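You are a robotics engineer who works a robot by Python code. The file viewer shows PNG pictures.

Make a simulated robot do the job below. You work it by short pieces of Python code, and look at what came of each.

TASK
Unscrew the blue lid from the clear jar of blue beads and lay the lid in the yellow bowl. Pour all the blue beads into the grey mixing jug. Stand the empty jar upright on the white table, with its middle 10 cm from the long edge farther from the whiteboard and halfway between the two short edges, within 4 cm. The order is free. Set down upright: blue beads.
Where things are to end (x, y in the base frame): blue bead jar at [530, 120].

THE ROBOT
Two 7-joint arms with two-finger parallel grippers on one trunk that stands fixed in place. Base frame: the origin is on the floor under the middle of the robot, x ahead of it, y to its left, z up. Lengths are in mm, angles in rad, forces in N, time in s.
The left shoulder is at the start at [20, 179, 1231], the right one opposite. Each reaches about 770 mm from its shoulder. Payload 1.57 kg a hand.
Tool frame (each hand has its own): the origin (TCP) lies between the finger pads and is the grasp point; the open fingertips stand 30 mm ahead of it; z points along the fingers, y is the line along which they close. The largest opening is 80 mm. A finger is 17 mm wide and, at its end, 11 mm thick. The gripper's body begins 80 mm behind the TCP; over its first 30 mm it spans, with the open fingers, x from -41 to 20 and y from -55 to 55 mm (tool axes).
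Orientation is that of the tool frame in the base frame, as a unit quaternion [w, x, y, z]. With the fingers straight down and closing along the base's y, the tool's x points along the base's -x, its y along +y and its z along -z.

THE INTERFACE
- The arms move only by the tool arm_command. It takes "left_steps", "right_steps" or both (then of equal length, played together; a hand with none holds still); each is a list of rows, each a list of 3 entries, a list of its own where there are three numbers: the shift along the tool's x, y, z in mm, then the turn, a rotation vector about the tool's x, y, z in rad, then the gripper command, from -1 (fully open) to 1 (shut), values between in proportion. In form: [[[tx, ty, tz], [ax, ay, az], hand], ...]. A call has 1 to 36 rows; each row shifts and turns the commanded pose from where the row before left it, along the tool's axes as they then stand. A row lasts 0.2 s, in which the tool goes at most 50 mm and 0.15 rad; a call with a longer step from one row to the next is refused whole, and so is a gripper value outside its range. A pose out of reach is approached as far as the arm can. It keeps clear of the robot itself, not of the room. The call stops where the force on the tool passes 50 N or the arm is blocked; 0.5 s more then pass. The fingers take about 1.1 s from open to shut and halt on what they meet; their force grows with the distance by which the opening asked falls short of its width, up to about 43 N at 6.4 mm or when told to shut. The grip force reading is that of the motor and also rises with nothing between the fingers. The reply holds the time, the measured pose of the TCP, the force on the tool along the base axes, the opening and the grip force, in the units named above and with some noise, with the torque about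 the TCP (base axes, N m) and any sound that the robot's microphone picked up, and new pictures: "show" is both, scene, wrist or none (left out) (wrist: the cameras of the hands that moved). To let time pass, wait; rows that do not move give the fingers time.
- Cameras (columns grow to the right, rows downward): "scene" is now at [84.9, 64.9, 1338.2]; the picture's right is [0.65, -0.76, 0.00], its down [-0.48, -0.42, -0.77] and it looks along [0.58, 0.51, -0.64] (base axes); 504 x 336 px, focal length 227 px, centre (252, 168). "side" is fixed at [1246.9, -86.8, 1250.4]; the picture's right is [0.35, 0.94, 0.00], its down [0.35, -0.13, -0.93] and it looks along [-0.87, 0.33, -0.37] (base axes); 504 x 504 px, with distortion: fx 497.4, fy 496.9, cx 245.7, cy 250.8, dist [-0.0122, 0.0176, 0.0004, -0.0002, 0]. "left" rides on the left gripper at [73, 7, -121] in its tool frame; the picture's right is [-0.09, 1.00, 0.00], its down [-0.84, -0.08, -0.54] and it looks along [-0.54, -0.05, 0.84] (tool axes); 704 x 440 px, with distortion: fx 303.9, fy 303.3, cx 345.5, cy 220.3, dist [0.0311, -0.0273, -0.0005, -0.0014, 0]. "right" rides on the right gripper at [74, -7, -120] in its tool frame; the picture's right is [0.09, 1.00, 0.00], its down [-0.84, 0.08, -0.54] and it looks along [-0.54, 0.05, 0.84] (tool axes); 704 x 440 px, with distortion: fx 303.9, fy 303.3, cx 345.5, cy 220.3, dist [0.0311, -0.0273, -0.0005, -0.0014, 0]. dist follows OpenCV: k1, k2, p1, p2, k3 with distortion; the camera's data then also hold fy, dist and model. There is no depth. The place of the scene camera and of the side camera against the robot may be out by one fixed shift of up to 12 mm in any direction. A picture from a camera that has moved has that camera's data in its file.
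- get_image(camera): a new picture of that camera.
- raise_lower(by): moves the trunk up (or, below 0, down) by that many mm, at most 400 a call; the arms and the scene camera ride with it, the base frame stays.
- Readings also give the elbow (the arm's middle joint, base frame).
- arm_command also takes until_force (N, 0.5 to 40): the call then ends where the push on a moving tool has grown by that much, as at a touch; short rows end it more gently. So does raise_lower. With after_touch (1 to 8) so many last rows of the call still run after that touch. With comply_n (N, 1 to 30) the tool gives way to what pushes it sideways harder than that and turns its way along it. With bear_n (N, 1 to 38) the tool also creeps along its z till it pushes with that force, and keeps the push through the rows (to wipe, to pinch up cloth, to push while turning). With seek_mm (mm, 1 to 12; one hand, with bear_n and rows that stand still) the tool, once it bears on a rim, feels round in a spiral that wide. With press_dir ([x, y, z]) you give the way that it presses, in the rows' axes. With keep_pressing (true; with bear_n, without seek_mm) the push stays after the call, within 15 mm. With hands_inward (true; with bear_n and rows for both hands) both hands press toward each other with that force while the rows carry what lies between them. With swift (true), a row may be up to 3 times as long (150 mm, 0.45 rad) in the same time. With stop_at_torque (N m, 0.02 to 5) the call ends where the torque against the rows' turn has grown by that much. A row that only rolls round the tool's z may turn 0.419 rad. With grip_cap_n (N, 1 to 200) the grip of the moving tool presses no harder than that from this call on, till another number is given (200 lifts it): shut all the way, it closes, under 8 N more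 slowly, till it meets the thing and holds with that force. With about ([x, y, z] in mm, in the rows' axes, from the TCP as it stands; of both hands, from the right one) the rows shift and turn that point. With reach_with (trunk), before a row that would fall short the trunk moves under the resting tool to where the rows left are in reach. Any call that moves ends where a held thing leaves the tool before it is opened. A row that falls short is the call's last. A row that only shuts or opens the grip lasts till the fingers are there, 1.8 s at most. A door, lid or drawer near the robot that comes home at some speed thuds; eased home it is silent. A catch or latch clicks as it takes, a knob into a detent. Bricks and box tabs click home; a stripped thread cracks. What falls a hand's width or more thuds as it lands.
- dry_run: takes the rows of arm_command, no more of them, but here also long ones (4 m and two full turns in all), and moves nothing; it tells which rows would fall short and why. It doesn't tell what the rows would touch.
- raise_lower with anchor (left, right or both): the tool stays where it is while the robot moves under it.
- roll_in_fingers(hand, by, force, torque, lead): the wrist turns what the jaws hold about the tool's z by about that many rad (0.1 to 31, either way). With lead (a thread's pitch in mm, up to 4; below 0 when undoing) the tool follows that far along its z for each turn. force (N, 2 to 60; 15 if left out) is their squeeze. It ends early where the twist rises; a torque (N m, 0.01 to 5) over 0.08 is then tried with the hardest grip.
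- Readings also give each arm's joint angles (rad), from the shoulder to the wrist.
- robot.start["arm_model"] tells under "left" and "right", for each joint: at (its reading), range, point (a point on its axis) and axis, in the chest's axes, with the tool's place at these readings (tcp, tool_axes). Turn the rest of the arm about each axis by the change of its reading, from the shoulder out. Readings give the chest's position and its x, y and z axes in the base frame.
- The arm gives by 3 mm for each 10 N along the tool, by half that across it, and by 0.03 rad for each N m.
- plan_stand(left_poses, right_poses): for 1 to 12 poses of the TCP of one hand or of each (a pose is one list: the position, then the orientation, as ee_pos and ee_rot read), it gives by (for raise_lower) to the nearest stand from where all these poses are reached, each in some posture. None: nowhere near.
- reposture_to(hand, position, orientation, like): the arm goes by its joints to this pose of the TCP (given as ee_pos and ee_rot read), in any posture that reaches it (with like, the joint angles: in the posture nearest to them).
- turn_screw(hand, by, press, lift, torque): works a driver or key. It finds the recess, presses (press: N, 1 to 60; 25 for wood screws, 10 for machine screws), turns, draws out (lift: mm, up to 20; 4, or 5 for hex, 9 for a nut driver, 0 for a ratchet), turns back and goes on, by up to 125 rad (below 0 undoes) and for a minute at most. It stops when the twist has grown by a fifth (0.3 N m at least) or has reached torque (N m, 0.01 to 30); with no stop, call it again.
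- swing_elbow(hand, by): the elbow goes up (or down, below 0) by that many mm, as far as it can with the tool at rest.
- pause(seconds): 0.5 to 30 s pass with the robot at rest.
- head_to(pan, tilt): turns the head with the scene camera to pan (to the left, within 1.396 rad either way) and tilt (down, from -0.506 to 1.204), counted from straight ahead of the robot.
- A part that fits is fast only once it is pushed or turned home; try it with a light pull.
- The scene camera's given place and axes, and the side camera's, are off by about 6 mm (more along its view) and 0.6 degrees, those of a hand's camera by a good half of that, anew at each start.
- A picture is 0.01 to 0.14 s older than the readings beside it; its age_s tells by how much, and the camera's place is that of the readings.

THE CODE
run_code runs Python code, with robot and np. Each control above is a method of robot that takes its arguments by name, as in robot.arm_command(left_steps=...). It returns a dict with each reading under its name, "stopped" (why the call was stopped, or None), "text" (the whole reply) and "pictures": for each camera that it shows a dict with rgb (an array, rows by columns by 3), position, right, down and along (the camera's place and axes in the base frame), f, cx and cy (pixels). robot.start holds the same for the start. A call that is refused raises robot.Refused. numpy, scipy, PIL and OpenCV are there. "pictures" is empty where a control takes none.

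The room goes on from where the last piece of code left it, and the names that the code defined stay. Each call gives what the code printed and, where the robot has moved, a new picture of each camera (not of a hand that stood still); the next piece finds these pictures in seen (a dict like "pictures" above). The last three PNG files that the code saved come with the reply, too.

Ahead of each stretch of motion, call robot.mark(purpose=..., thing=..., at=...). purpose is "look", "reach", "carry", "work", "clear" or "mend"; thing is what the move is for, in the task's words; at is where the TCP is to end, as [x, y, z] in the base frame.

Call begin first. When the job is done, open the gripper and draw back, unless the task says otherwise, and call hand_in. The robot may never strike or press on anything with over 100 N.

Request:
begin()

```text
The code runs in /workdir/runs/start0.
time_s: 0.0
left_ee_pos: [421.4, 362.6, 1165.2]
left_ee_rot: [0.0, -0.001, 1.0, 0.0]
left_contact_force: [-0.1, -0.2, 0.0]
left_torque: [0.03, -0.02, -0.03]
left_gripper_width: 79.8
left_gripper_force: 0.0
left_joint angles: [1.702, 1.061, -1.251, 1.408, 1.566, -2.011, 0.358]
left_elbow: [183.9, 420.8, 1260.5]
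right_ee_pos: [457.4, -63.5, 1172.6]
right_ee_rot: [0.001, 0.0, 1.0, 0.001]
right_contact_force: [0.4, -0.9, 0.5]
right_torque: [0.04, -0.02, -0.01]
right_gripper_width: 79.7
right_gripper_force: 0.1
right_joint angles: [1.749, 0.367, -1.314, 1.318, -1.484, 1.92, -2.152]
right_elbow: [295.5, -258.9, 1289.2]
trunk travel left (down, up): [-284.0, 286.0]
chest position: [-0.1, 0.4, 1232.3]
chest axes: [[1.0, 0.0004, 0.0], [-0.0004, 1.0, 0.0], [0.0, 0.0, 1.0]]
head pan, tilt: [0.714, 0.689]
at 0 s; pictures: scene, right, left, side
```

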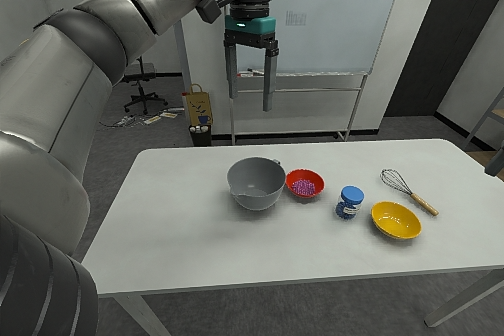

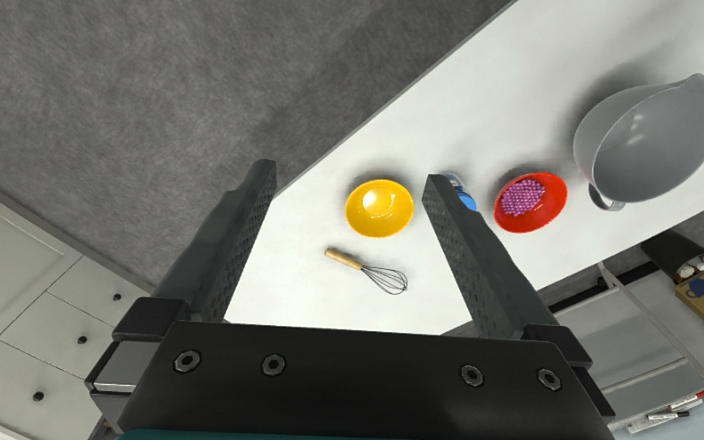

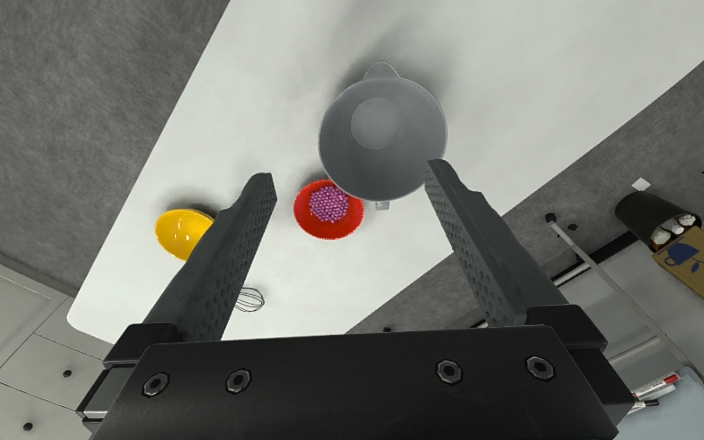

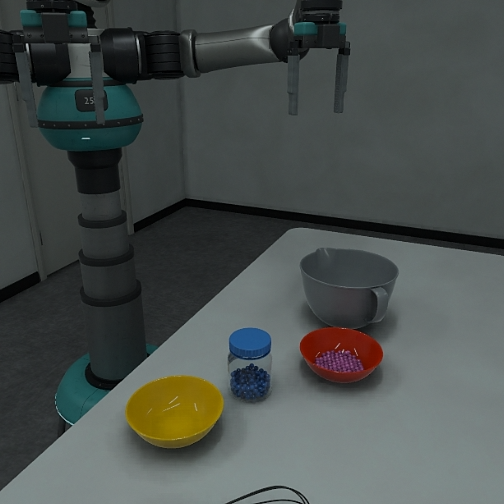

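```python
from PIL import Image
import cv2, json
S=robot.start
print(S.keys())
for k,v in S['pictures'].items():
    print(k,{a:(b if a!='rgb' else b.shape) for a,b in v.items()})
print(S['arm_model'])
def crop(p,box,sc,name):
    im=Image.fromarray(p['rgb']).crop(box)
    im=im.resize((im.width*sc,im.height*sc),Image.BICUBIC); im.save(name)
P0=S['pictures']
crop(P0['scene'],(210,140,450,260),5,'a.png')
crop(P0['side'],(110,230,410,470),4,'b.png')
crop(P0['right'],(310,60,704,310),3,'c.png')
```

```text
dict_keys(['stopped', 'text', 'time_s', 'left_ee_pos', 'left_ee_rot', 'left_contact_force', 'left_torque', 'left_gripper_width', 'left_gripper_force', 'left_joint angles', 'left_elbow', 'right_ee_pos', 'right_ee_rot', 'right_contact_force', 'right_torque', 'right_gripper_width', 'right_gripper_force', 'right_joint angles', 'right_elbow', 'trunk travel left (down, up)', 'chest position', 'chest axes', 'head pan, tilt', 'pictures', 'arm_model'])
scene {'position': array([  84.9,   64.9, 1338.2]), 'right': array([ 0.6547, -0.7559,  0.    ]), 'down': array([-0.4803, -0.416 , -0.7722]), 'along': array([ 0.5837,  0.5055, -0.6354]), 'f': 227.4, 'cx': 252.0, 'cy': 168.0, 'age_s': 0.032, 'rgb': (336, 504, 3)}
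right {'position': array([ 384.6,  -69.7, 1293.7]), 'right': array([-9.170e-02,  9.958e-01,  8.000e-04]), 'down': array([0.8359, 0.0765, 0.5434]), 'along': array([ 0.5411,  0.0505, -0.8394]), 'f': 303.9, 'cx': 345.5, 'cy': 220.3, 'fy': 303.3, 'dist': array([ 0.0311, -0.0273, -0.0005, -0.0014,  0.    ]), 'model': 'radial', 'age_s': 0.045, 'rgb': (440, 704, 3)}
left {'position': array([ 347.5,  369.8, 1286.1]), 'right': array([0.0914, 0.9958, 0.    ]), 'down': array([ 0.8364, -0.0768,  0.5428]), 'along': array([ 0.5405, -0.0496, -0.8399]), 'f': 303.9, 'cx': 345.5, 'cy': 220.3, 'fy': 303.3, 'dist': array([ 0.0311, -0.0273, -0.0005, -0.0014,  0.    ]), 'model': 'radial', 'age_s': 0.025, 'rgb': (440, 704, 3)}
side {'position': array([1246.9,  -86.8, 1250.4]), 'right': array([0.3503, 0.9366, 0.    ]), 'down': array([ 0.3497, -0.1308, -0.9277]), 'along': array([-0.8689,  0.325 , -0.3734]), 'f': 497.4, 'cx': 245.7, 'cy': 250.8, 'fy': 496.9, 'dist': array([-0.0122,  0.0176,  0.0004, -0.0002,  0.    ]), 'model': 'radial', 'age_s': 0.047, 'rgb': (504, 504, 3)}
{'left': {'at': [1.70222, 1.06151, -1.25088, 1.40831, 1.56556, -2.0101, 0.35709], 'range': [[-1.15192, 2.96706], [-0.40143, 2.56563], [-2.56563, 2.56563], [0.03491, 2.51327], [-2.86234, 2.86234], [-2.00713, 2.00713], [-3.00197, 3.00197]], 'point': [[20.0, 113.2, 0.0], [20.0, 179.2, 0.0], [62.2, 255.5, 5.6], [182.9, 420.4, 30.5], [265.8, 419.7, 66.9], [420.8, 362.1, 144.6], [420.8, 362.1, 89.6]], 'axis': [[0.0, -1.0, 0.0], [-0.131, 0.0, 0.9914], [-0.4834, -0.8731, -0.0639], [0.3966, -0.1534, -0.9051], [-0.8484, 0.3155, -0.4252], [-0.3487, -0.9372, 0.0003], [0.0002, 0.0002, 1.0]], 'slides': [False, False, False, False, False, False, False], 'tcp': [420.8, 362.0, -65.4], 'tool_axes': [[-1.0, -0.0009, 0.0002], [-0.0009, 1.0, -0.0002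], [-0.0002, -0.0002, -1.0]]}, 'right': {'at': [1.74917, 0.36669, -1.31476, 1.3179, -1.48266, 1.91969, -2.15234], 'range': [[-1.15192, 2.96706], [-0.40143, 2.56563], [-2.56563, 2.56563], [0.03491, 2.51327], [-2.86234, 2.86234], [-2.00713, 2.00713], [-3.00197, 3.00197]], 'point': [[20.0, -113.2, 0.0], [20.0, -179.2, 0.0], [100.3, -210.5, 14.5], [295.9, -258.1, 57.0], [363.5, -206.8, 88.8], [458.0, -63.4, 151.4], [458.0, -63.4, 96.4]], 'axis': [[0.0, -1.0, 0.0], [0.1775, 0.0, -0.9841], [0.9187, -0.3586, 0.1657], [-0.261, -0.2364, 0.9359], [0.517, 0.7846, 0.3423], [-0.835, 0.5502, 0.0], [0.0002, 0.0004, -1.0]], 'slides': [False, False, False, False, False, False, False], 'tcp': [458.0, -63.3, -58.6], 'tool_axes': [[-1.0, 0.0011, -0.0002], [0.0011, 1.0, 0.0004], [0.0002, 0.0004, -1.0]]}}
at 0 s; pictures: a.png, b.png, c.png
```

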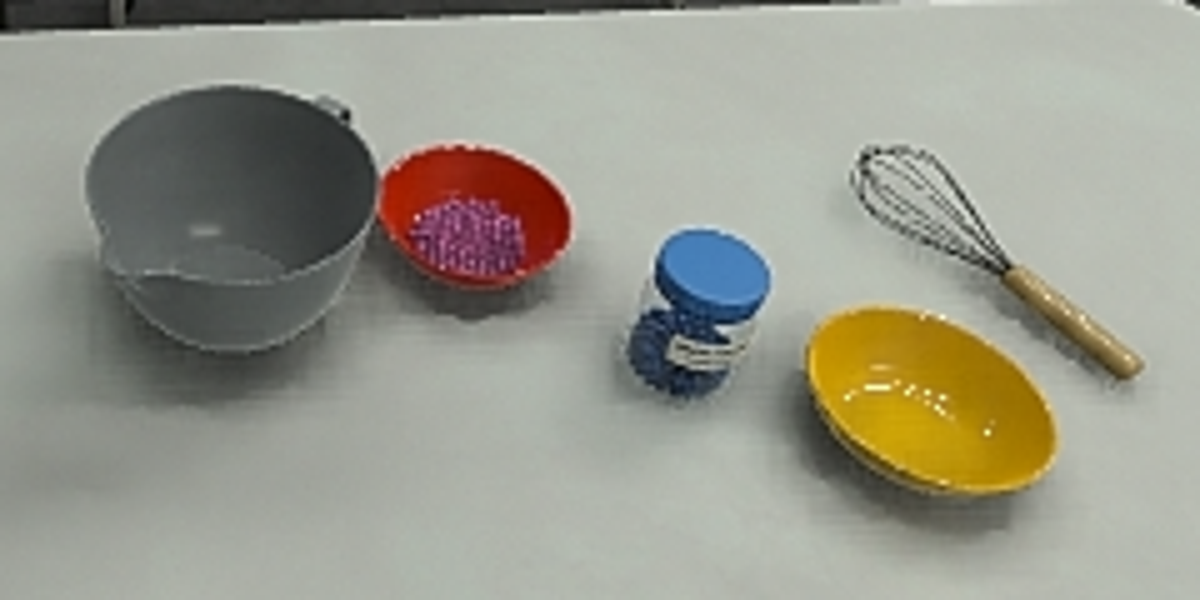

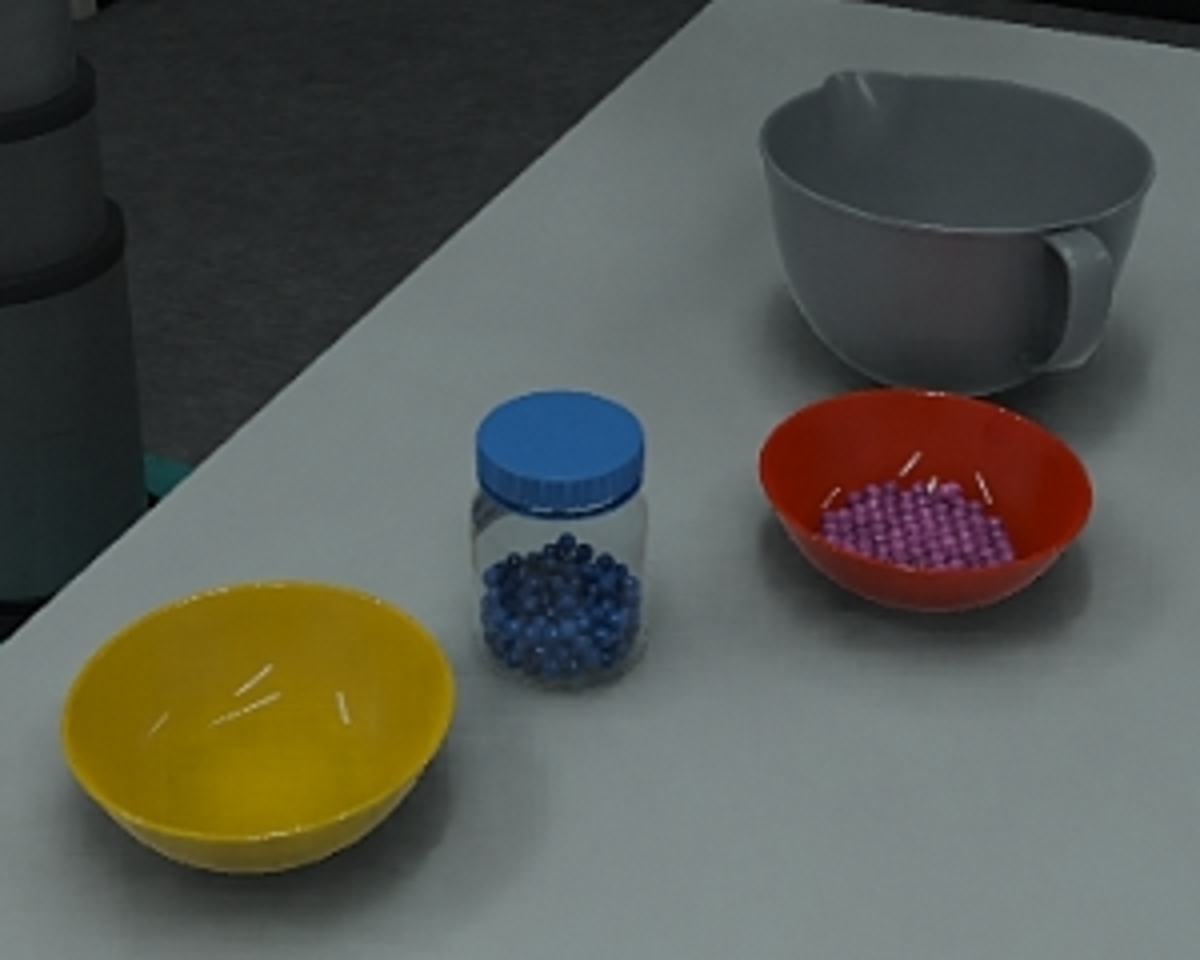

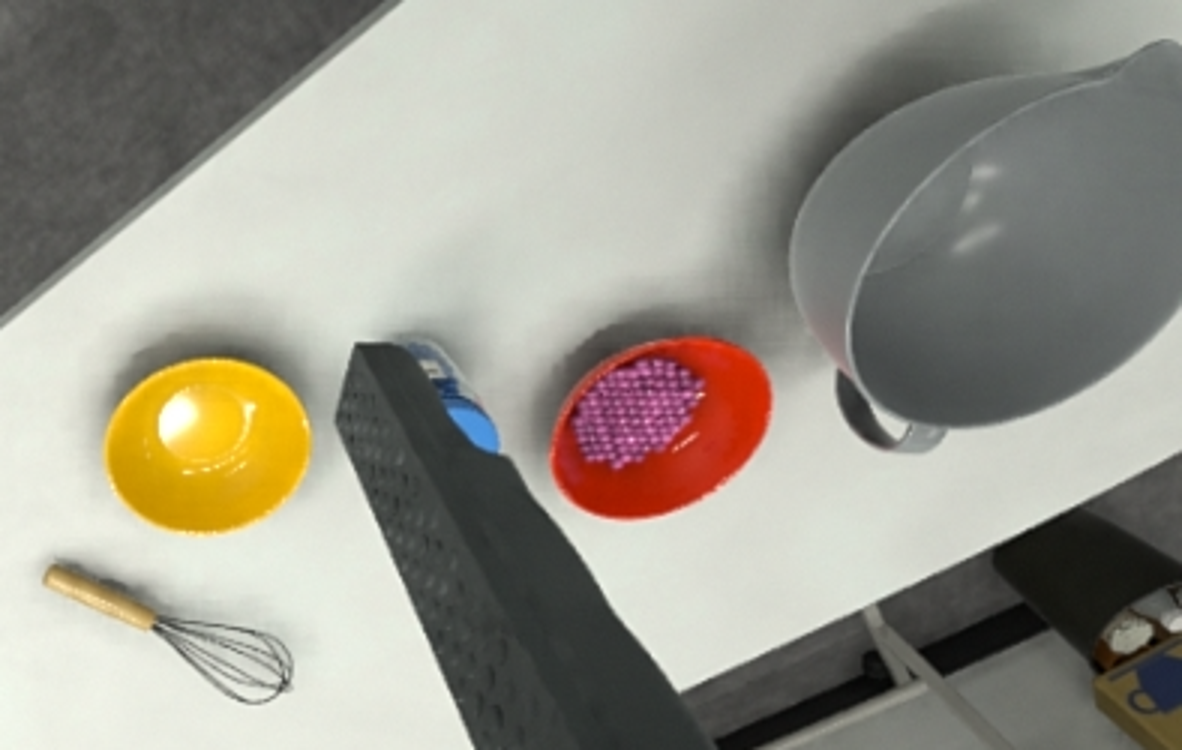

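```python
from scipy.optimize import least_squares
from scipy.spatial.transform import Rotation as Rot, Slerp
np.set_printoptions(precision=3,suppress=True,linewidth=160)
def KD(p):
    return np.array([[p['f'],0,p['cx']],[0,p.get('fy',p['f']),p['cy']],[0,0,1.]]), np.array(p.get('dist',np.zeros(5)),float)
def RC(p): return np.array([p['right'],p['down'],p['along']],float)
def ray(p,uv):
    K,D=KD(p); n=cv2.undistortPoints(np.array(uv,float).reshape(-1,1,2),K,D).reshape(-1,2)
    d=np.c_[n,np.ones(len(n))]@RC(p); return d/np.linalg.norm(d,axis=1)[:,None]
def proj(p,X):
    K,D=KD(p); Xc=(np.array(X,float).reshape(-1,3)-p['position'])@RC(p).T
    return cv2.projectPoints(Xc,np.zeros(3),np.zeros(3),K,D)[0].reshape(-1,2)
def onz(p,uv,z):
    d=ray(p,uv); return p['position']+d*((z-p['position'][2])/d[:,2])[:,None]
def tri(obs):
    A=np.zeros((3,3));b=np.zeros(3)
    for p,uv in obs:
        d=ray(p,uv)[0];M=np.eye(3)-np.outer(d,d);A+=M;b+=M@p['position']
    X=np.linalg.solve(A,b)
    return X,[np.linalg.norm(np.cross(ray(p,uv)[0],X-p['position'])).round(1) for p,uv in obs]
def fitc(obs,x0):
    def res(x):
        r=[]
        for p,uv in obs:
            X=onz(p,uv,x[2]); r+=list(np.linalg.norm(X[:,:2]-x[:2],axis=1)-x[3])
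        return r
    s=least_squares(res,x0); return s.x,np.sqrt(np.mean(s.fun**2))
def un(pts,box,sc): return np.array(pts,float)/sc+np.array(box[:2])
A=lambda q:un(q,(210,140),5);B=lambda q:un(q,(110,230),4);C=lambda q:un(q,(310,60),3)
sc_,sd_,r_,l_=P0['scene'],P0['side'],P0['right'],P0['left']
print('lid',tri([(sc_,A([(714,268)])),(sd_,B([(560,436)]))]))
print('lid',fitc([(sc_,A([(700,230),(660,255),(680,292),(730,306),(769,280),(745,242)])),(sd_,B([(478,438),(560,391),(642,437),(560,481),(505,403),(620,405),(620,467),(500,466)]))],[600,150,850,30]))
print('yel',fitc([(sc_,A([(807,350),(830,316),(880,307),(960,325),(1030,380),(1057,440),(1035,480),(975,492),(900,465),(830,405)])),(sd_,B([(63,725),(110,640),(200,593),(280,581),(380,600),(440,650),(455,695),(420,770),(340,822),(240,840),(150,826),(85,780)])),(r_,C([(105,450),(130,390),(210,357),(285,385),(311,440),(280,505),(205,534),(135,510)]))],[600,0,800,70]))
print('red',fitc([(sc_,A([(385,170),(460,145),(540,170),(573,220),(550,265),(490,283),(420,260)])),(sd_,B([(760,465),(800,412),(900,388),(1000,405),(1070,450),(1092,495),(1050,550),(950,572),(850,555),(785,515)])),(r_,C([(550,465),(580,385),(690,336),(755,360),(772,410),(725,480),(630,519),(570,502)]))],[600,300,800,70]))
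print('jug',fitc([(sc_,A([(86,190),(120,125),(230,85),(320,108),(379,190),(340,255),(240,284)])),(sd_,B([(760,140),(800,190),(900,225),(1000,233),(1100,215),(1155,165),(1110,112),(1000,80)])),(l_,[(319,140),(335,100),(360,82),(420,87),(447,130),(383,200),(340,185)]),(r_,C([(848,330),(880,235),(960,145),(880,405),(970,427),(1100,378)]))],[500,400,880,100]))
print('jug spout',tri([(sc_,A([(122,279)])),(sd_,B([(845,72)])),(l_,[(381,62)]),(r_,C([(1168,41)]))]))
print('whisk end',tri([(sc_,A([(1135,370)])),(r_,C([(48,574)]))]))
print('whisk neck',tri([(sc_,A([(1010,272)])),(r_,C([(155,622)]))]))
for z in (740,760,780):
    print(z,'scene near edge',onz(sc_,[(100,293),(300,279),(503,264)],z)[:,:2].round())
    print(z,'side',onz(sd_,[(0,484),(150,353),(280,235)],z)[:,:2].round())
    print(z,'right',onz(r_,[(515,1),(400,96),(275,198)],z)[:,:2].round())
    print(z,'left',onz(l_,[(230,1),(150,155),(75,300)],z)[:,:2].round())
crop(l_,(140,40,480,280),3,'a.png')
crop(sd_,(215,315,285,415),10,'b.png')
crop(sc_,(325,175,375,230),16,'c.png')
```

```text
lid (array([642.588, 147.635, 846.179]), [np.float64(1.5), np.float64(1.5)])
lid (array([643.235, 147.488, 846.901,  31.617]), np.float64(1.4653563541023216))
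yel (array([685.041,  20.635, 792.438,  66.955]), np.float64(3.2515133101865756))
red (array([644.444, 305.877, 794.321,  67.569]), np.float64(3.482927570996935))
jug (array([497.43 , 405.688, 865.206,  91.763]), np.float64(3.9201296949341327))
jug spout (array([392.011, 403.826, 862.606]), [np.float64(4.7), np.float64(2.7), np.float64(6.0), np.float64(2.8)])
whisk end (array([796.925, -71.893, 784.073]), [np.float64(1.7), np.float64(1.7)])
whisk neck (array([827.302,   7.854, 792.754]), [np.float64(1.2), np.float64(1.2)])
740 scene near edge [[  18.  506.]
 [ 373.  149.]
 [ 772. -249.]]
740 side [[ 693. -213.]
 [ 465.   20.]
 [ -23.  498.]]
740 right [[ 335.  177.]
 [ 481.   33.]
 [ 700. -186.]]
740 left [[ 307.  206.]
 [ 521.  -11.]
 [ 878. -371.]]
760 scene near edge [[  21.  492.]
 [ 363.  147.]
 [ 749. -238.]]
760 side [[ 715. -208.]
 [ 496.   16.]
 [  26.  475.]]
760 right [[ 337.  169.]
 [ 477.   30.]
 [ 689. -182.]]
760 left [[ 308.  212.]
 [ 515.    3.]
 [ 858. -344.]]
780 scene near edge [[  23.  477.]
 [ 354.  144.]
 [ 726. -228.]]
780 side [[ 737. -203.]
 [ 526.   11.]
 [  76.  452.]]
780 right [[ 339.  160.]
 [ 474.   26.]
 [ 677. -178.]]
780 left [[ 310.  218.]
 [ 509.   17.]
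 [ 839. -316.]]
at 0 s; pictures: a.png, b.png, c.png
```

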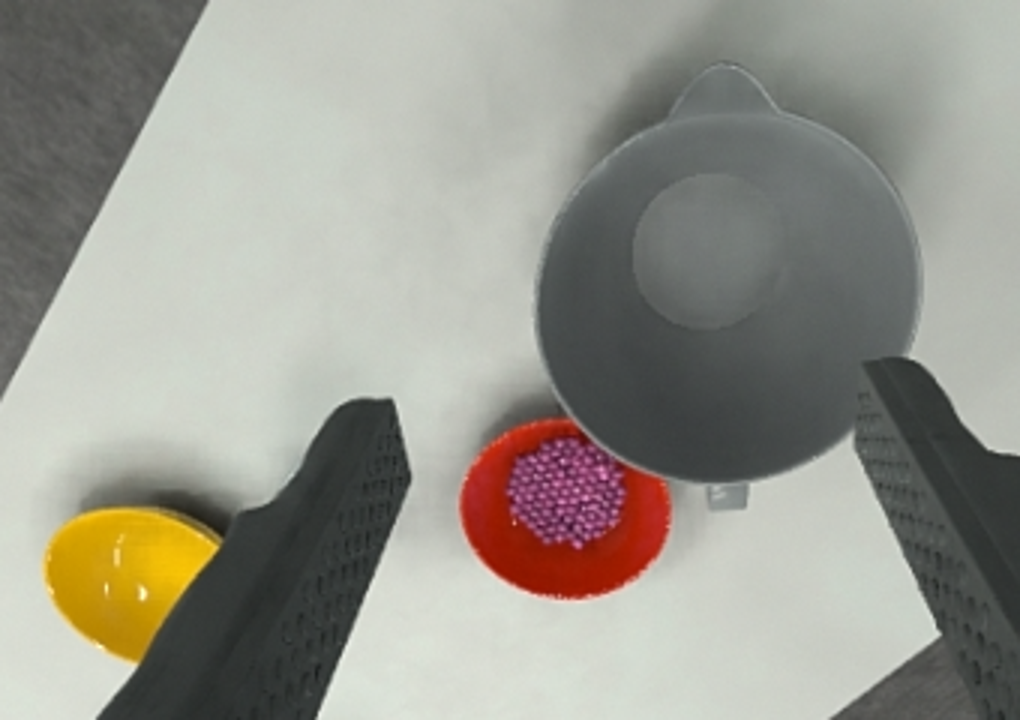

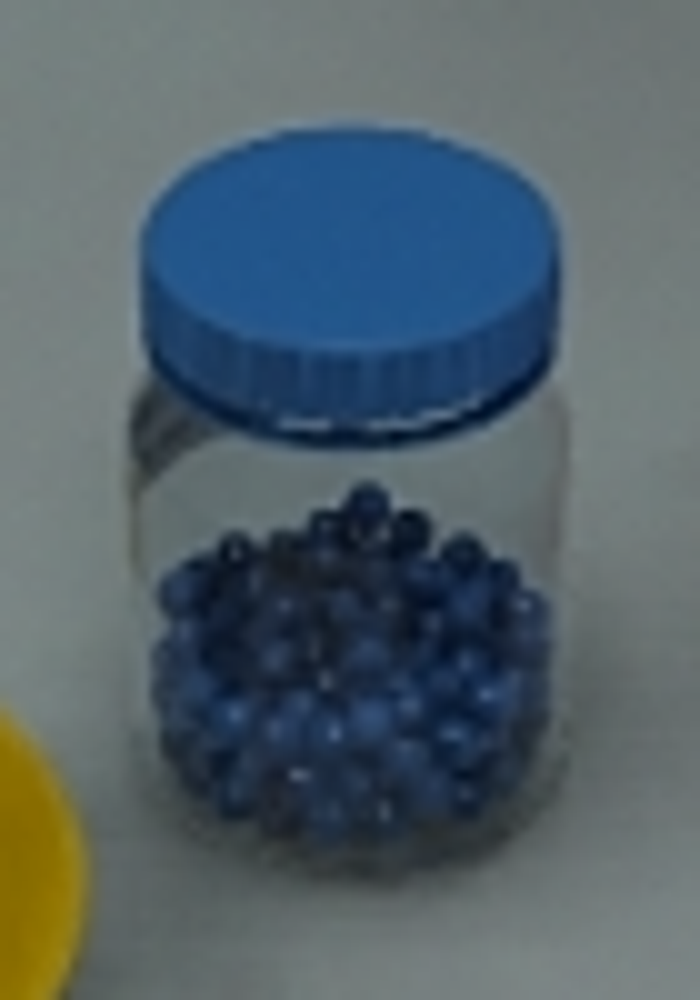

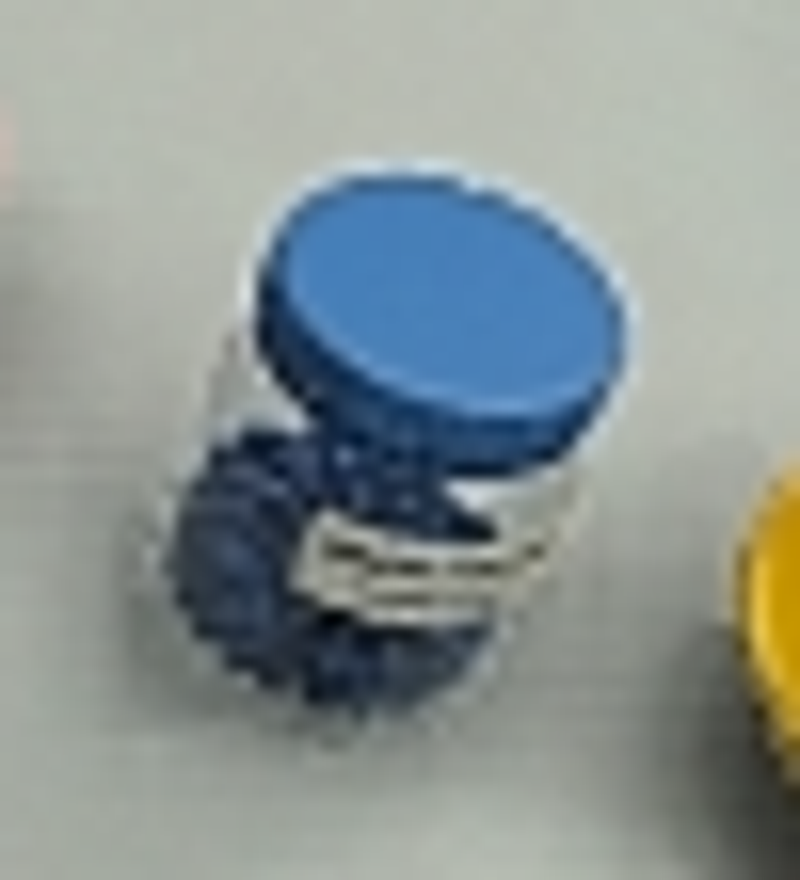

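```python
def avg(cam,n=6):
    ps=[robot.get_image(camera=cam)['pictures'][cam] for _ in range(n)]
    p=dict(ps[-1]); p['rgb']=np.mean([q['rgb'].astype(float) for q in ps],0).round().astype(np.uint8)
    for k in ('position','right','down','along'): p[k]=np.mean([q[k] for q in ps],0)
    return p
AM=S['arm_model']
def fk(h,q,chest=(0,0,1231.)):
    m=AM[h];R=np.eye(3);t=np.zeros(3);pts=[]
    for i in range(7):
        p=np.array(m['point'][i]);a=np.array(m['axis'][i]);a=a/np.linalg.norm(a)
        pts.append(R@p+t+chest)
        Ri=Rot.from_rotvec(a*(q[i]-m['at'][i])).as_matrix()
        t=t+R@(p-Ri@p);R=R@Ri
    return R@np.array(m['tcp'])+t+chest, R@np.array(m['tool_axes']).T, np.array(pts)
for j4 in (0.035,0.2,0.3,0.4,0.5,0.6,0.8):
    q=list(AM['right']['at']);q[3]=j4;_,_,pts=fk('right',q);print(j4,np.linalg.norm(pts[5]-pts[1]))
Q0={c:avg(c) for c in ('scene','side','left','right')}
def crop2(p,box,sc,name,gain=1):
    a=np.clip(p['rgb'].astype(float)*gain,0,255).astype(np.uint8)
    im=Image.fromarray(a).crop(box); im=im.resize((im.width*sc,im.height*sc),Image.BICUBIC); im.save(name)
crop2(Q0['side'],(215,315,285,415),10,'a.png',1.7)
crop2(Q0['side'],(0,0,380,160),4,'b.png',2)
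crop2(Q0['scene'],(180,0,320,130),7,'c.png',1.5)
# jar profile from the side camera
J=np.array([643.2,147.5])
E=lambda q:un(q,(215,315),10)
def oncyl(p,uv,c,r):
    d=ray(p,uv)[0];o=p['position'];a=d[:2]@d[:2];b=2*d[:2]@(o[:2]-c);cc=(o[:2]-c)@(o[:2]-c)-r*r
    t=(-b-np.sqrt(max(b*b-4*a*cc,0)))/(2*a);return o+t*d
def rad(p,uv,c):
    d=ray(p,uv)[0];o=p['position'];t=d[:2]@(c-o[:2])/(d[:2]@d[:2]);X=o+t*d;return np.linalg.norm(X[:2]-c),X[2]
print('lid top',oncyl(sd_,E([(350,352)]),J,31.6),'lid bot',oncyl(sd_,E([(350,420)]),J,31.6),'jar bot',oncyl(sd_,E([(350,880)]),J,32))
for uv in [(140,250),(562,250),(128,450),(572,450),(135,740),(570,740)]: print(uv,rad(sd_,E([uv]),J))
```

```text
0.035 560.9741997239563
0.2 562.9284876261254
0.3 562.2519311056816
0.4 560.1722358988751
0.5 556.6946247775797
0.6 551.8278319503494
0.8 537.9790632282371
lid top [672.157 134.848 846.715] lid bot [672.172 134.884 835.05 ] jar bot [672.655 134.995 752.565]
(140, 250) (np.float64(33.190820448351545), np.float64(844.9676498428729))
(562, 250) (np.float64(30.57544187686364), np.float64(845.2904501492154))
(128, 450) (np.float64(35.48236452884574), np.float64(809.3440467837694))
(572, 450) (np.float64(32.79910975891058), np.float64(809.7140742805582))
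(135, 740) (np.float64(35.108919401725736), np.float64(755.1203344548023))
(570, 740) (np.float64(33.57463795843381), np.float64(755.630018649799))
at 0 s; pictures: a.png, b.png, c.png
```

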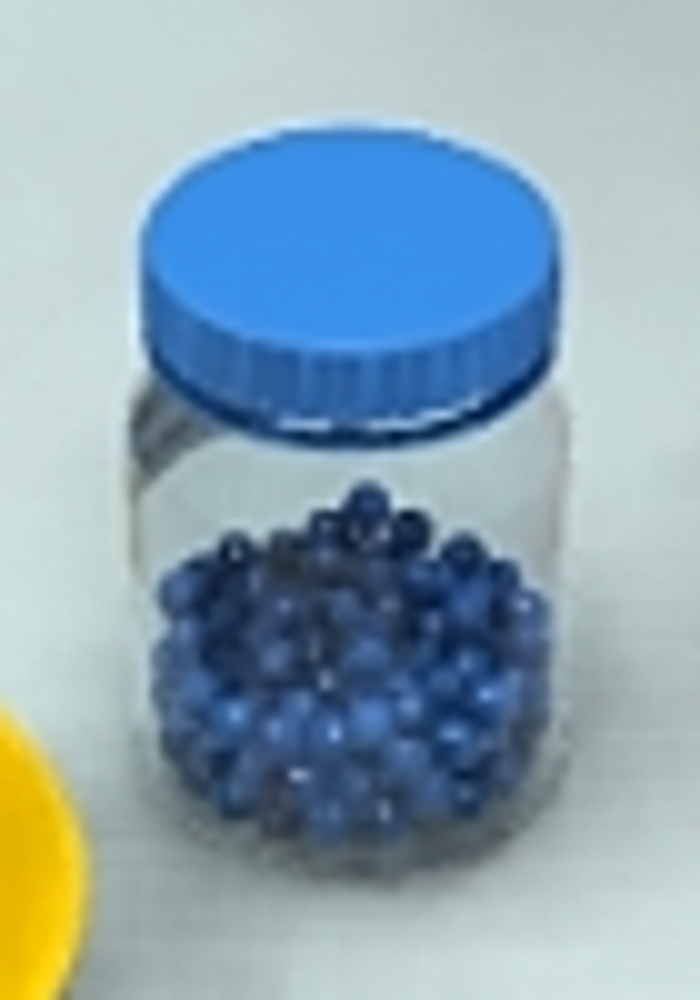

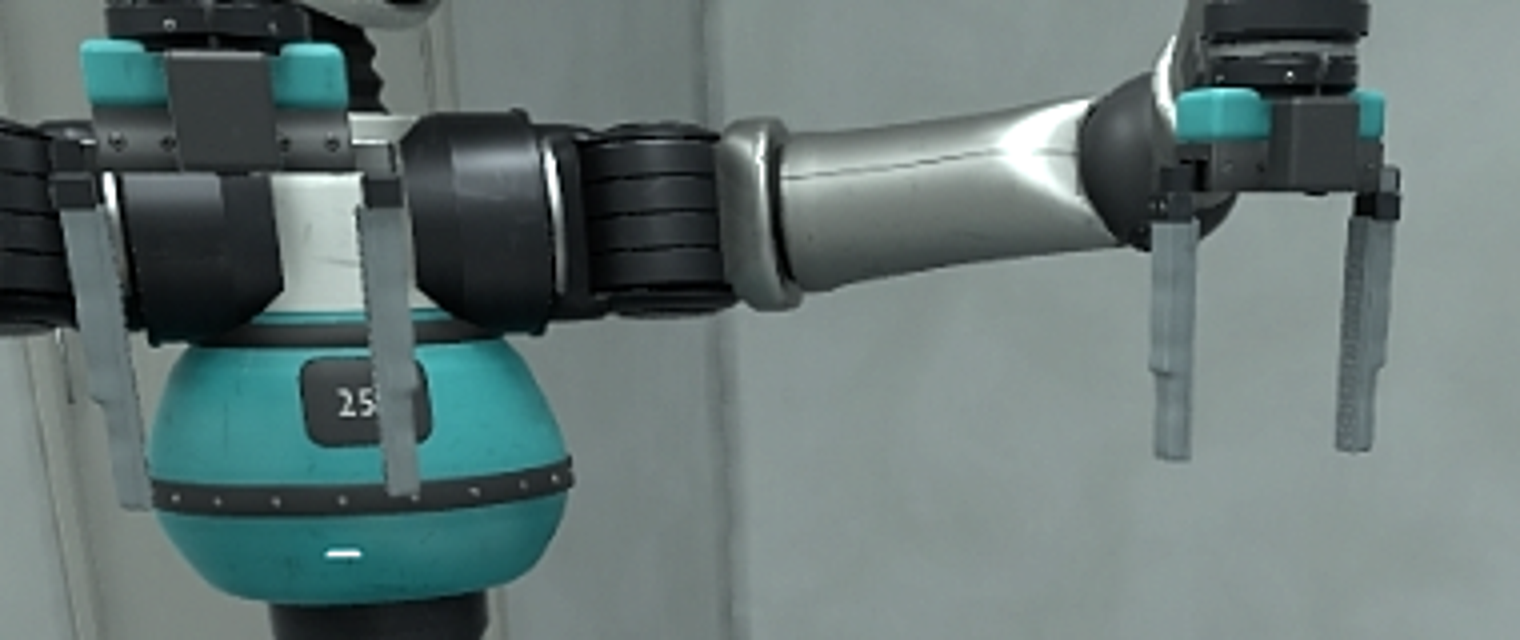

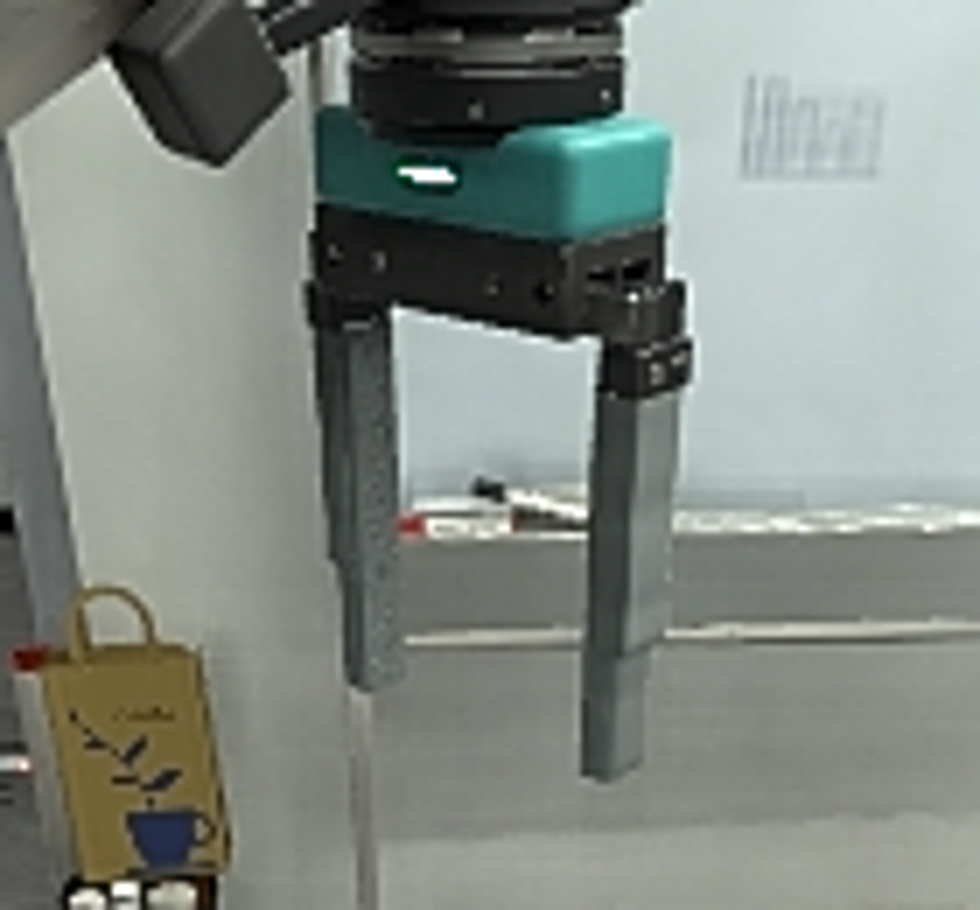

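```python
def q2R(q): return Rot.from_quat([q[1],q[2],q[3],q[0]]).as_matrix()
def R2q(R): q=Rot.from_matrix(R).as_quat(); return [float(q[3]),float(q[0]),float(q[1]),float(q[2])]
def pose(r,h): return np.array(r[h+'_ee_pos'],float),q2R(r[h+'_ee_rot'])
for h in('left','right'):
    p,R=pose(S,h); T=np.array([p+R@[0,s*45.5,30] for s in(-1,1)])
    print(h,'side',(proj(sd_,T)*4).round(), 'scene',((proj(sc_,T)-[180,0])*7).round())
d2r=np.pi/180
def Rside(yaw,pitch,roll=0):
    # tool z forward at yaw, pitched down; tool x up
    R0=np.array([[0,0,1],[0,-1,0],[1,0,0.]]).T
    return Rot.from_euler('z',yaw*d2r).as_matrix()@Rot.from_euler('y',pitch*d2r).as_matrix()@R0@Rot.from_euler('z',roll*d2r).as_matrix()
def ik(h,p,R,q0,cz,w=1.0):
    rg=np.array(AM[h]['range']);q0=np.clip(q0,rg[:,0]+.021,rg[:,1]-.021)
    def res(q):
        P,RR,_=fk(h,q,(0,0,cz));return np.r_[P-p,300*Rot.from_matrix(RR@R.T).as_rotvec(),w*(q-q0)*[3,3,3,1,1,1,1]]
    s=least_squares(res,q0,bounds=(rg[:,0]+.02,rg[:,1]-.02),max_nfev=60)
    return s.x,np.linalg.norm(s.fun[:6])
def simpath(h,q,way,cz,n=8,verbose=False):
    p,R,_=fk(h,q,(0,0,cz))
    for nm,p2,R2 in way:
        p2=np.array(p2,float);rv=Rot.from_matrix(R.T@R2).as_rotvec();worst=0
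        for t in np.linspace(0,1,n+1)[1:]:
            q,e=ik(h,p+(p2-p)*t,R@Rot.from_rotvec(rv*t).as_matrix(),q,cz);worst=max(worst,e)
            if verbose: print('   ',q,round(e,1))
        pts=fk(h,q,(0,0,cz))[2]
        print(nm,q.round(2),'worst',round(worst,1),'end',round(e,1),'elbow',pts[3].round(),'wrist',pts[5].round());p,R=p2,R2
    return q
qL=np.array(S['left_joint angles']);qR=np.array(S['right_joint angles'])
for sg in(1,-1):
  for rs in (1,-1):
    print('turn',sg,'pour',rs)
    simpath('left',qL,[('mid',(480,250,930),Rside(0,55,sg*90)),('pre',(540,147,828),Rside(0,15)),('grasp',(643,147,797),Rside(0,15)),('hold',(500,90,850),Rside(-30,15)),('prepour',(470,390,950),Rside(25,15)),('p90',(480,395,920),Rside(25,15,rs*85)),('p165',(480,395,930),Rside(25,10,rs*165))],1010)
```

```text
left side [[1182.  481.]
 [1359.  472.]] scene [[608. 790.]
 [379. 705.]]
right side [[162. 526.]
 [420. 512.]] scene [[2857. 1455.]
 [2131. 1210.]]
turn 1 pour 1
mid [ 1.61  1.11 -1.3   1.96  1.25 -1.44  2.41] worst 0.0 end 0.0 elbow [ 172.  429. 1024.] wrist [ 359.  250. 1102.]
pre [ 0.22 -0.22  0.04  2.03 -0.08 -0.94  2.98] worst 0.1 end 0.0 elbow [110. 118. 739.] wrist [337. 147. 882.]
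grasp [ 0.5  -0.19  0.12  1.49 -0.08 -0.67  2.98] worst 0.0 end 0.0 elbow [183. 126. 772.] wrist [440. 147. 851.]
hold [ 0.25 -0.13  0.13  2.13  0.57 -1.25  2.58] worst 0.0 end 0.0 elbow [118. 144. 737.] wrist [324. 191. 904.]
prepour [ 0.52  0.07  0.47  2.25 -0.04 -1.43  2.98] worst 0.0 end 0.0 elbow [186. 212. 771.] wrist [ 286.  304. 1004.]
p90 [ 0.39  0.16  0.41  2.19  0.   -1.31  1.64] worst 0.0 end 0.0 elbow [154. 237. 756.] wrist [296. 309. 974.]
p165 [ 0.32  0.26  0.35  2.2   0.01 -1.2   0.38] worst 0.0 end 0.0 elbow [132. 265. 753.] wrist [293. 308. 966.]
turn 1 pour -1
mid [ 1.61  1.11 -1.3   1.96  1.25 -1.44  2.41] worst 0.0 end 0.0 elbow [ 172.  429. 1024.] wrist [ 359.  250. 1102.]
pre [ 0.22 -0.22  0.04  2.03 -0.08 -0.94  2.98] worst 0.1 end 0.0 elbow [110. 118. 739.] wrist [337. 147. 882.]
grasp [ 0.5  -0.19  0.12  1.49 -0.08 -0.67  2.98] worst 0.0 end 0.0 elbow [183. 126. 772.] wrist [440. 147. 851.]
hold [ 0.25 -0.13  0.13  2.13  0.57 -1.25  2.58] worst 0.0 end 0.0 elbow [118. 144. 737.] wrist [324. 191. 904.]
prepour [ 0.52  0.07  0.47  2.25 -0.04 -1.43  2.98] worst 0.0 end 0.0 elbow [186. 212. 771.] wrist [ 286.  304. 1004.]
p90 [ 2.09 -0.38  2.26  2.19 -0.13 -1.08  2.46] worst 48.9 end 0.1 elbow [ 271.   91. 1132.] wrist [296. 309. 974.]
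p165 [ 2.61  0.3   2.55  2.27 -0.34 -1.15  2.98] worst 62.9 end 62.9 elbow [ 178.  282. 1234.] wrist [245. 356. 982.]
turn -1 pour 1
mid [ 1.62  1.12 -1.31  1.96  1.25 -1.44 -0.74] worst 0.0 end 0.0 elbow [ 172.  429. 1025.] wrist [ 360.  250. 1102.]
pre [ 1.27  0.86 -1.67  2.03 -0.12 -1.18 -1.46] worst 0.0 end 0.0 elbow [220. 382. 945.] wrist [337. 147. 882.]
grasp [ 1.27  0.64 -1.66  1.49 -0.12 -0.86 -1.42] worst 0.0 end 0.0 elbow [259. 330. 932.] wrist [440. 147. 851.]
hold [ 1.31  1.04 -1.66  2.13 -0.1  -0.59 -1.62] worst 0.0 end 0.0 elbow [186. 416. 963.] wrist [324. 191. 904.]
prepour [ 1.49  1.49 -1.51  2.25  0.26 -1.2  -1.66] worst 0.0 end 0.0 elbow [  71.  467. 1008.] wrist [ 286.  304. 1004.]
p90 [ 2.02  1.44 -2.19  2.19  0.16 -1.14 -2.98] worst 0.4 end 0.4 elbow [  81.  465. 1021.] wrist [296. 309. 974.]
p165 [-0.56  2.55 -0.35  2.15 -0.27 -1.13 -2.98] worst 159.6 end 46.8 elbow [ 167.  351. 1196.] wrist [279. 350. 950.]
turn -1 pour -1
mid [ 1.62  1.12 -1.31  1.96  1.25 -1.44 -0.74] worst 0.0 end 0.0 elbow [ 172.  429. 1025.] wrist [ 360.  250. 1102.]
pre [ 1.27  0.86 -1.67  2.03 -0.12 -1.18 -1.46] worst 0.0 end 0.0 elbow [220. 382. 945.] wrist [337. 147. 882.]
grasp [ 1.27  0.64 -1.66  1.49 -0.12 -0.86 -1.42] worst 0.0 end 0.0 elbow [259. 330. 932.] wrist [440. 147. 851.]
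hold [ 1.31  1.04 -1.66  2.13 -0.1  -0.59 -1.62] worst 0.0 end 0.0 elbow [186. 416. 963.] wrist [324. 191. 904.]
prepour [ 1.49  1.49 -1.51  2.25  0.26 -1.2  -1.66] worst 0.0 end 0.0 elbow [  71.  467. 1008.] wrist [ 286.  304. 1004.]
p90 [ 1.42  1.47 -1.55  2.19  0.16 -1.15 -0.1 ] worst 0.0 end 0.0 elbow [  78.  466. 1002.] wrist [296. 309. 974.]
p165 [ 1.4   1.47 -1.56  2.2   0.03 -1.16  1.36] worst 0.0 end 0.0 elbow [  76.  466. 1001.] wrist [293. 308. 966.]
at 0 s; pictures: none, as the robot has not moved
```

```python
from PIL import ImageDraw
def over(p,box,sc,name,polys=(),gain=1,gamma=1):
    a=np.clip(((p['rgb']/255.)**gamma)*255*gain,0,255).astype(np.uint8)
    im=Image.fromarray(a).crop(box); im=im.resize((im.width*sc,im.height*sc),Image.BICUBIC);d=ImageDraw.Draw(im)
    for X in polys:
        uv=(proj(p,X)-box[:2])*sc
        d.line([tuple(u) for u in uv],fill=(255,0,0),width=1)
    im.save(name)
def fingerpolys(p,R,w):
    out=[]
    for s in(-1,1):
        out.append([p+R@np.array(v) for v in [(8.5,s*w/2,-60),(8.5,s*w/2,30),(-8.5,s*w/2,30),(-8.5,s*w/2,-60)]])
        out.append([p+R@np.array(v) for v in [(8.5,s*w/2,30),(8.5,s*(w/2+11),30),(8.5,s*(w/2+11),0)]])
    return out
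for h,n in(('left','a.png'),('right','b.png')):
    over(Q0[h],(140,140,540,350),4,n,fingerpolys(*pose(S,h),79.8),gamma=.6)
over(Q0['side'],(0,40,380,140),4,'c.png',fingerpolys(*pose(S,'left'),79.8)+fingerpolys(*pose(S,'right'),79.8),gain=2)
```

```text
at 0 s; pictures: a.png, b.png, c.png
```

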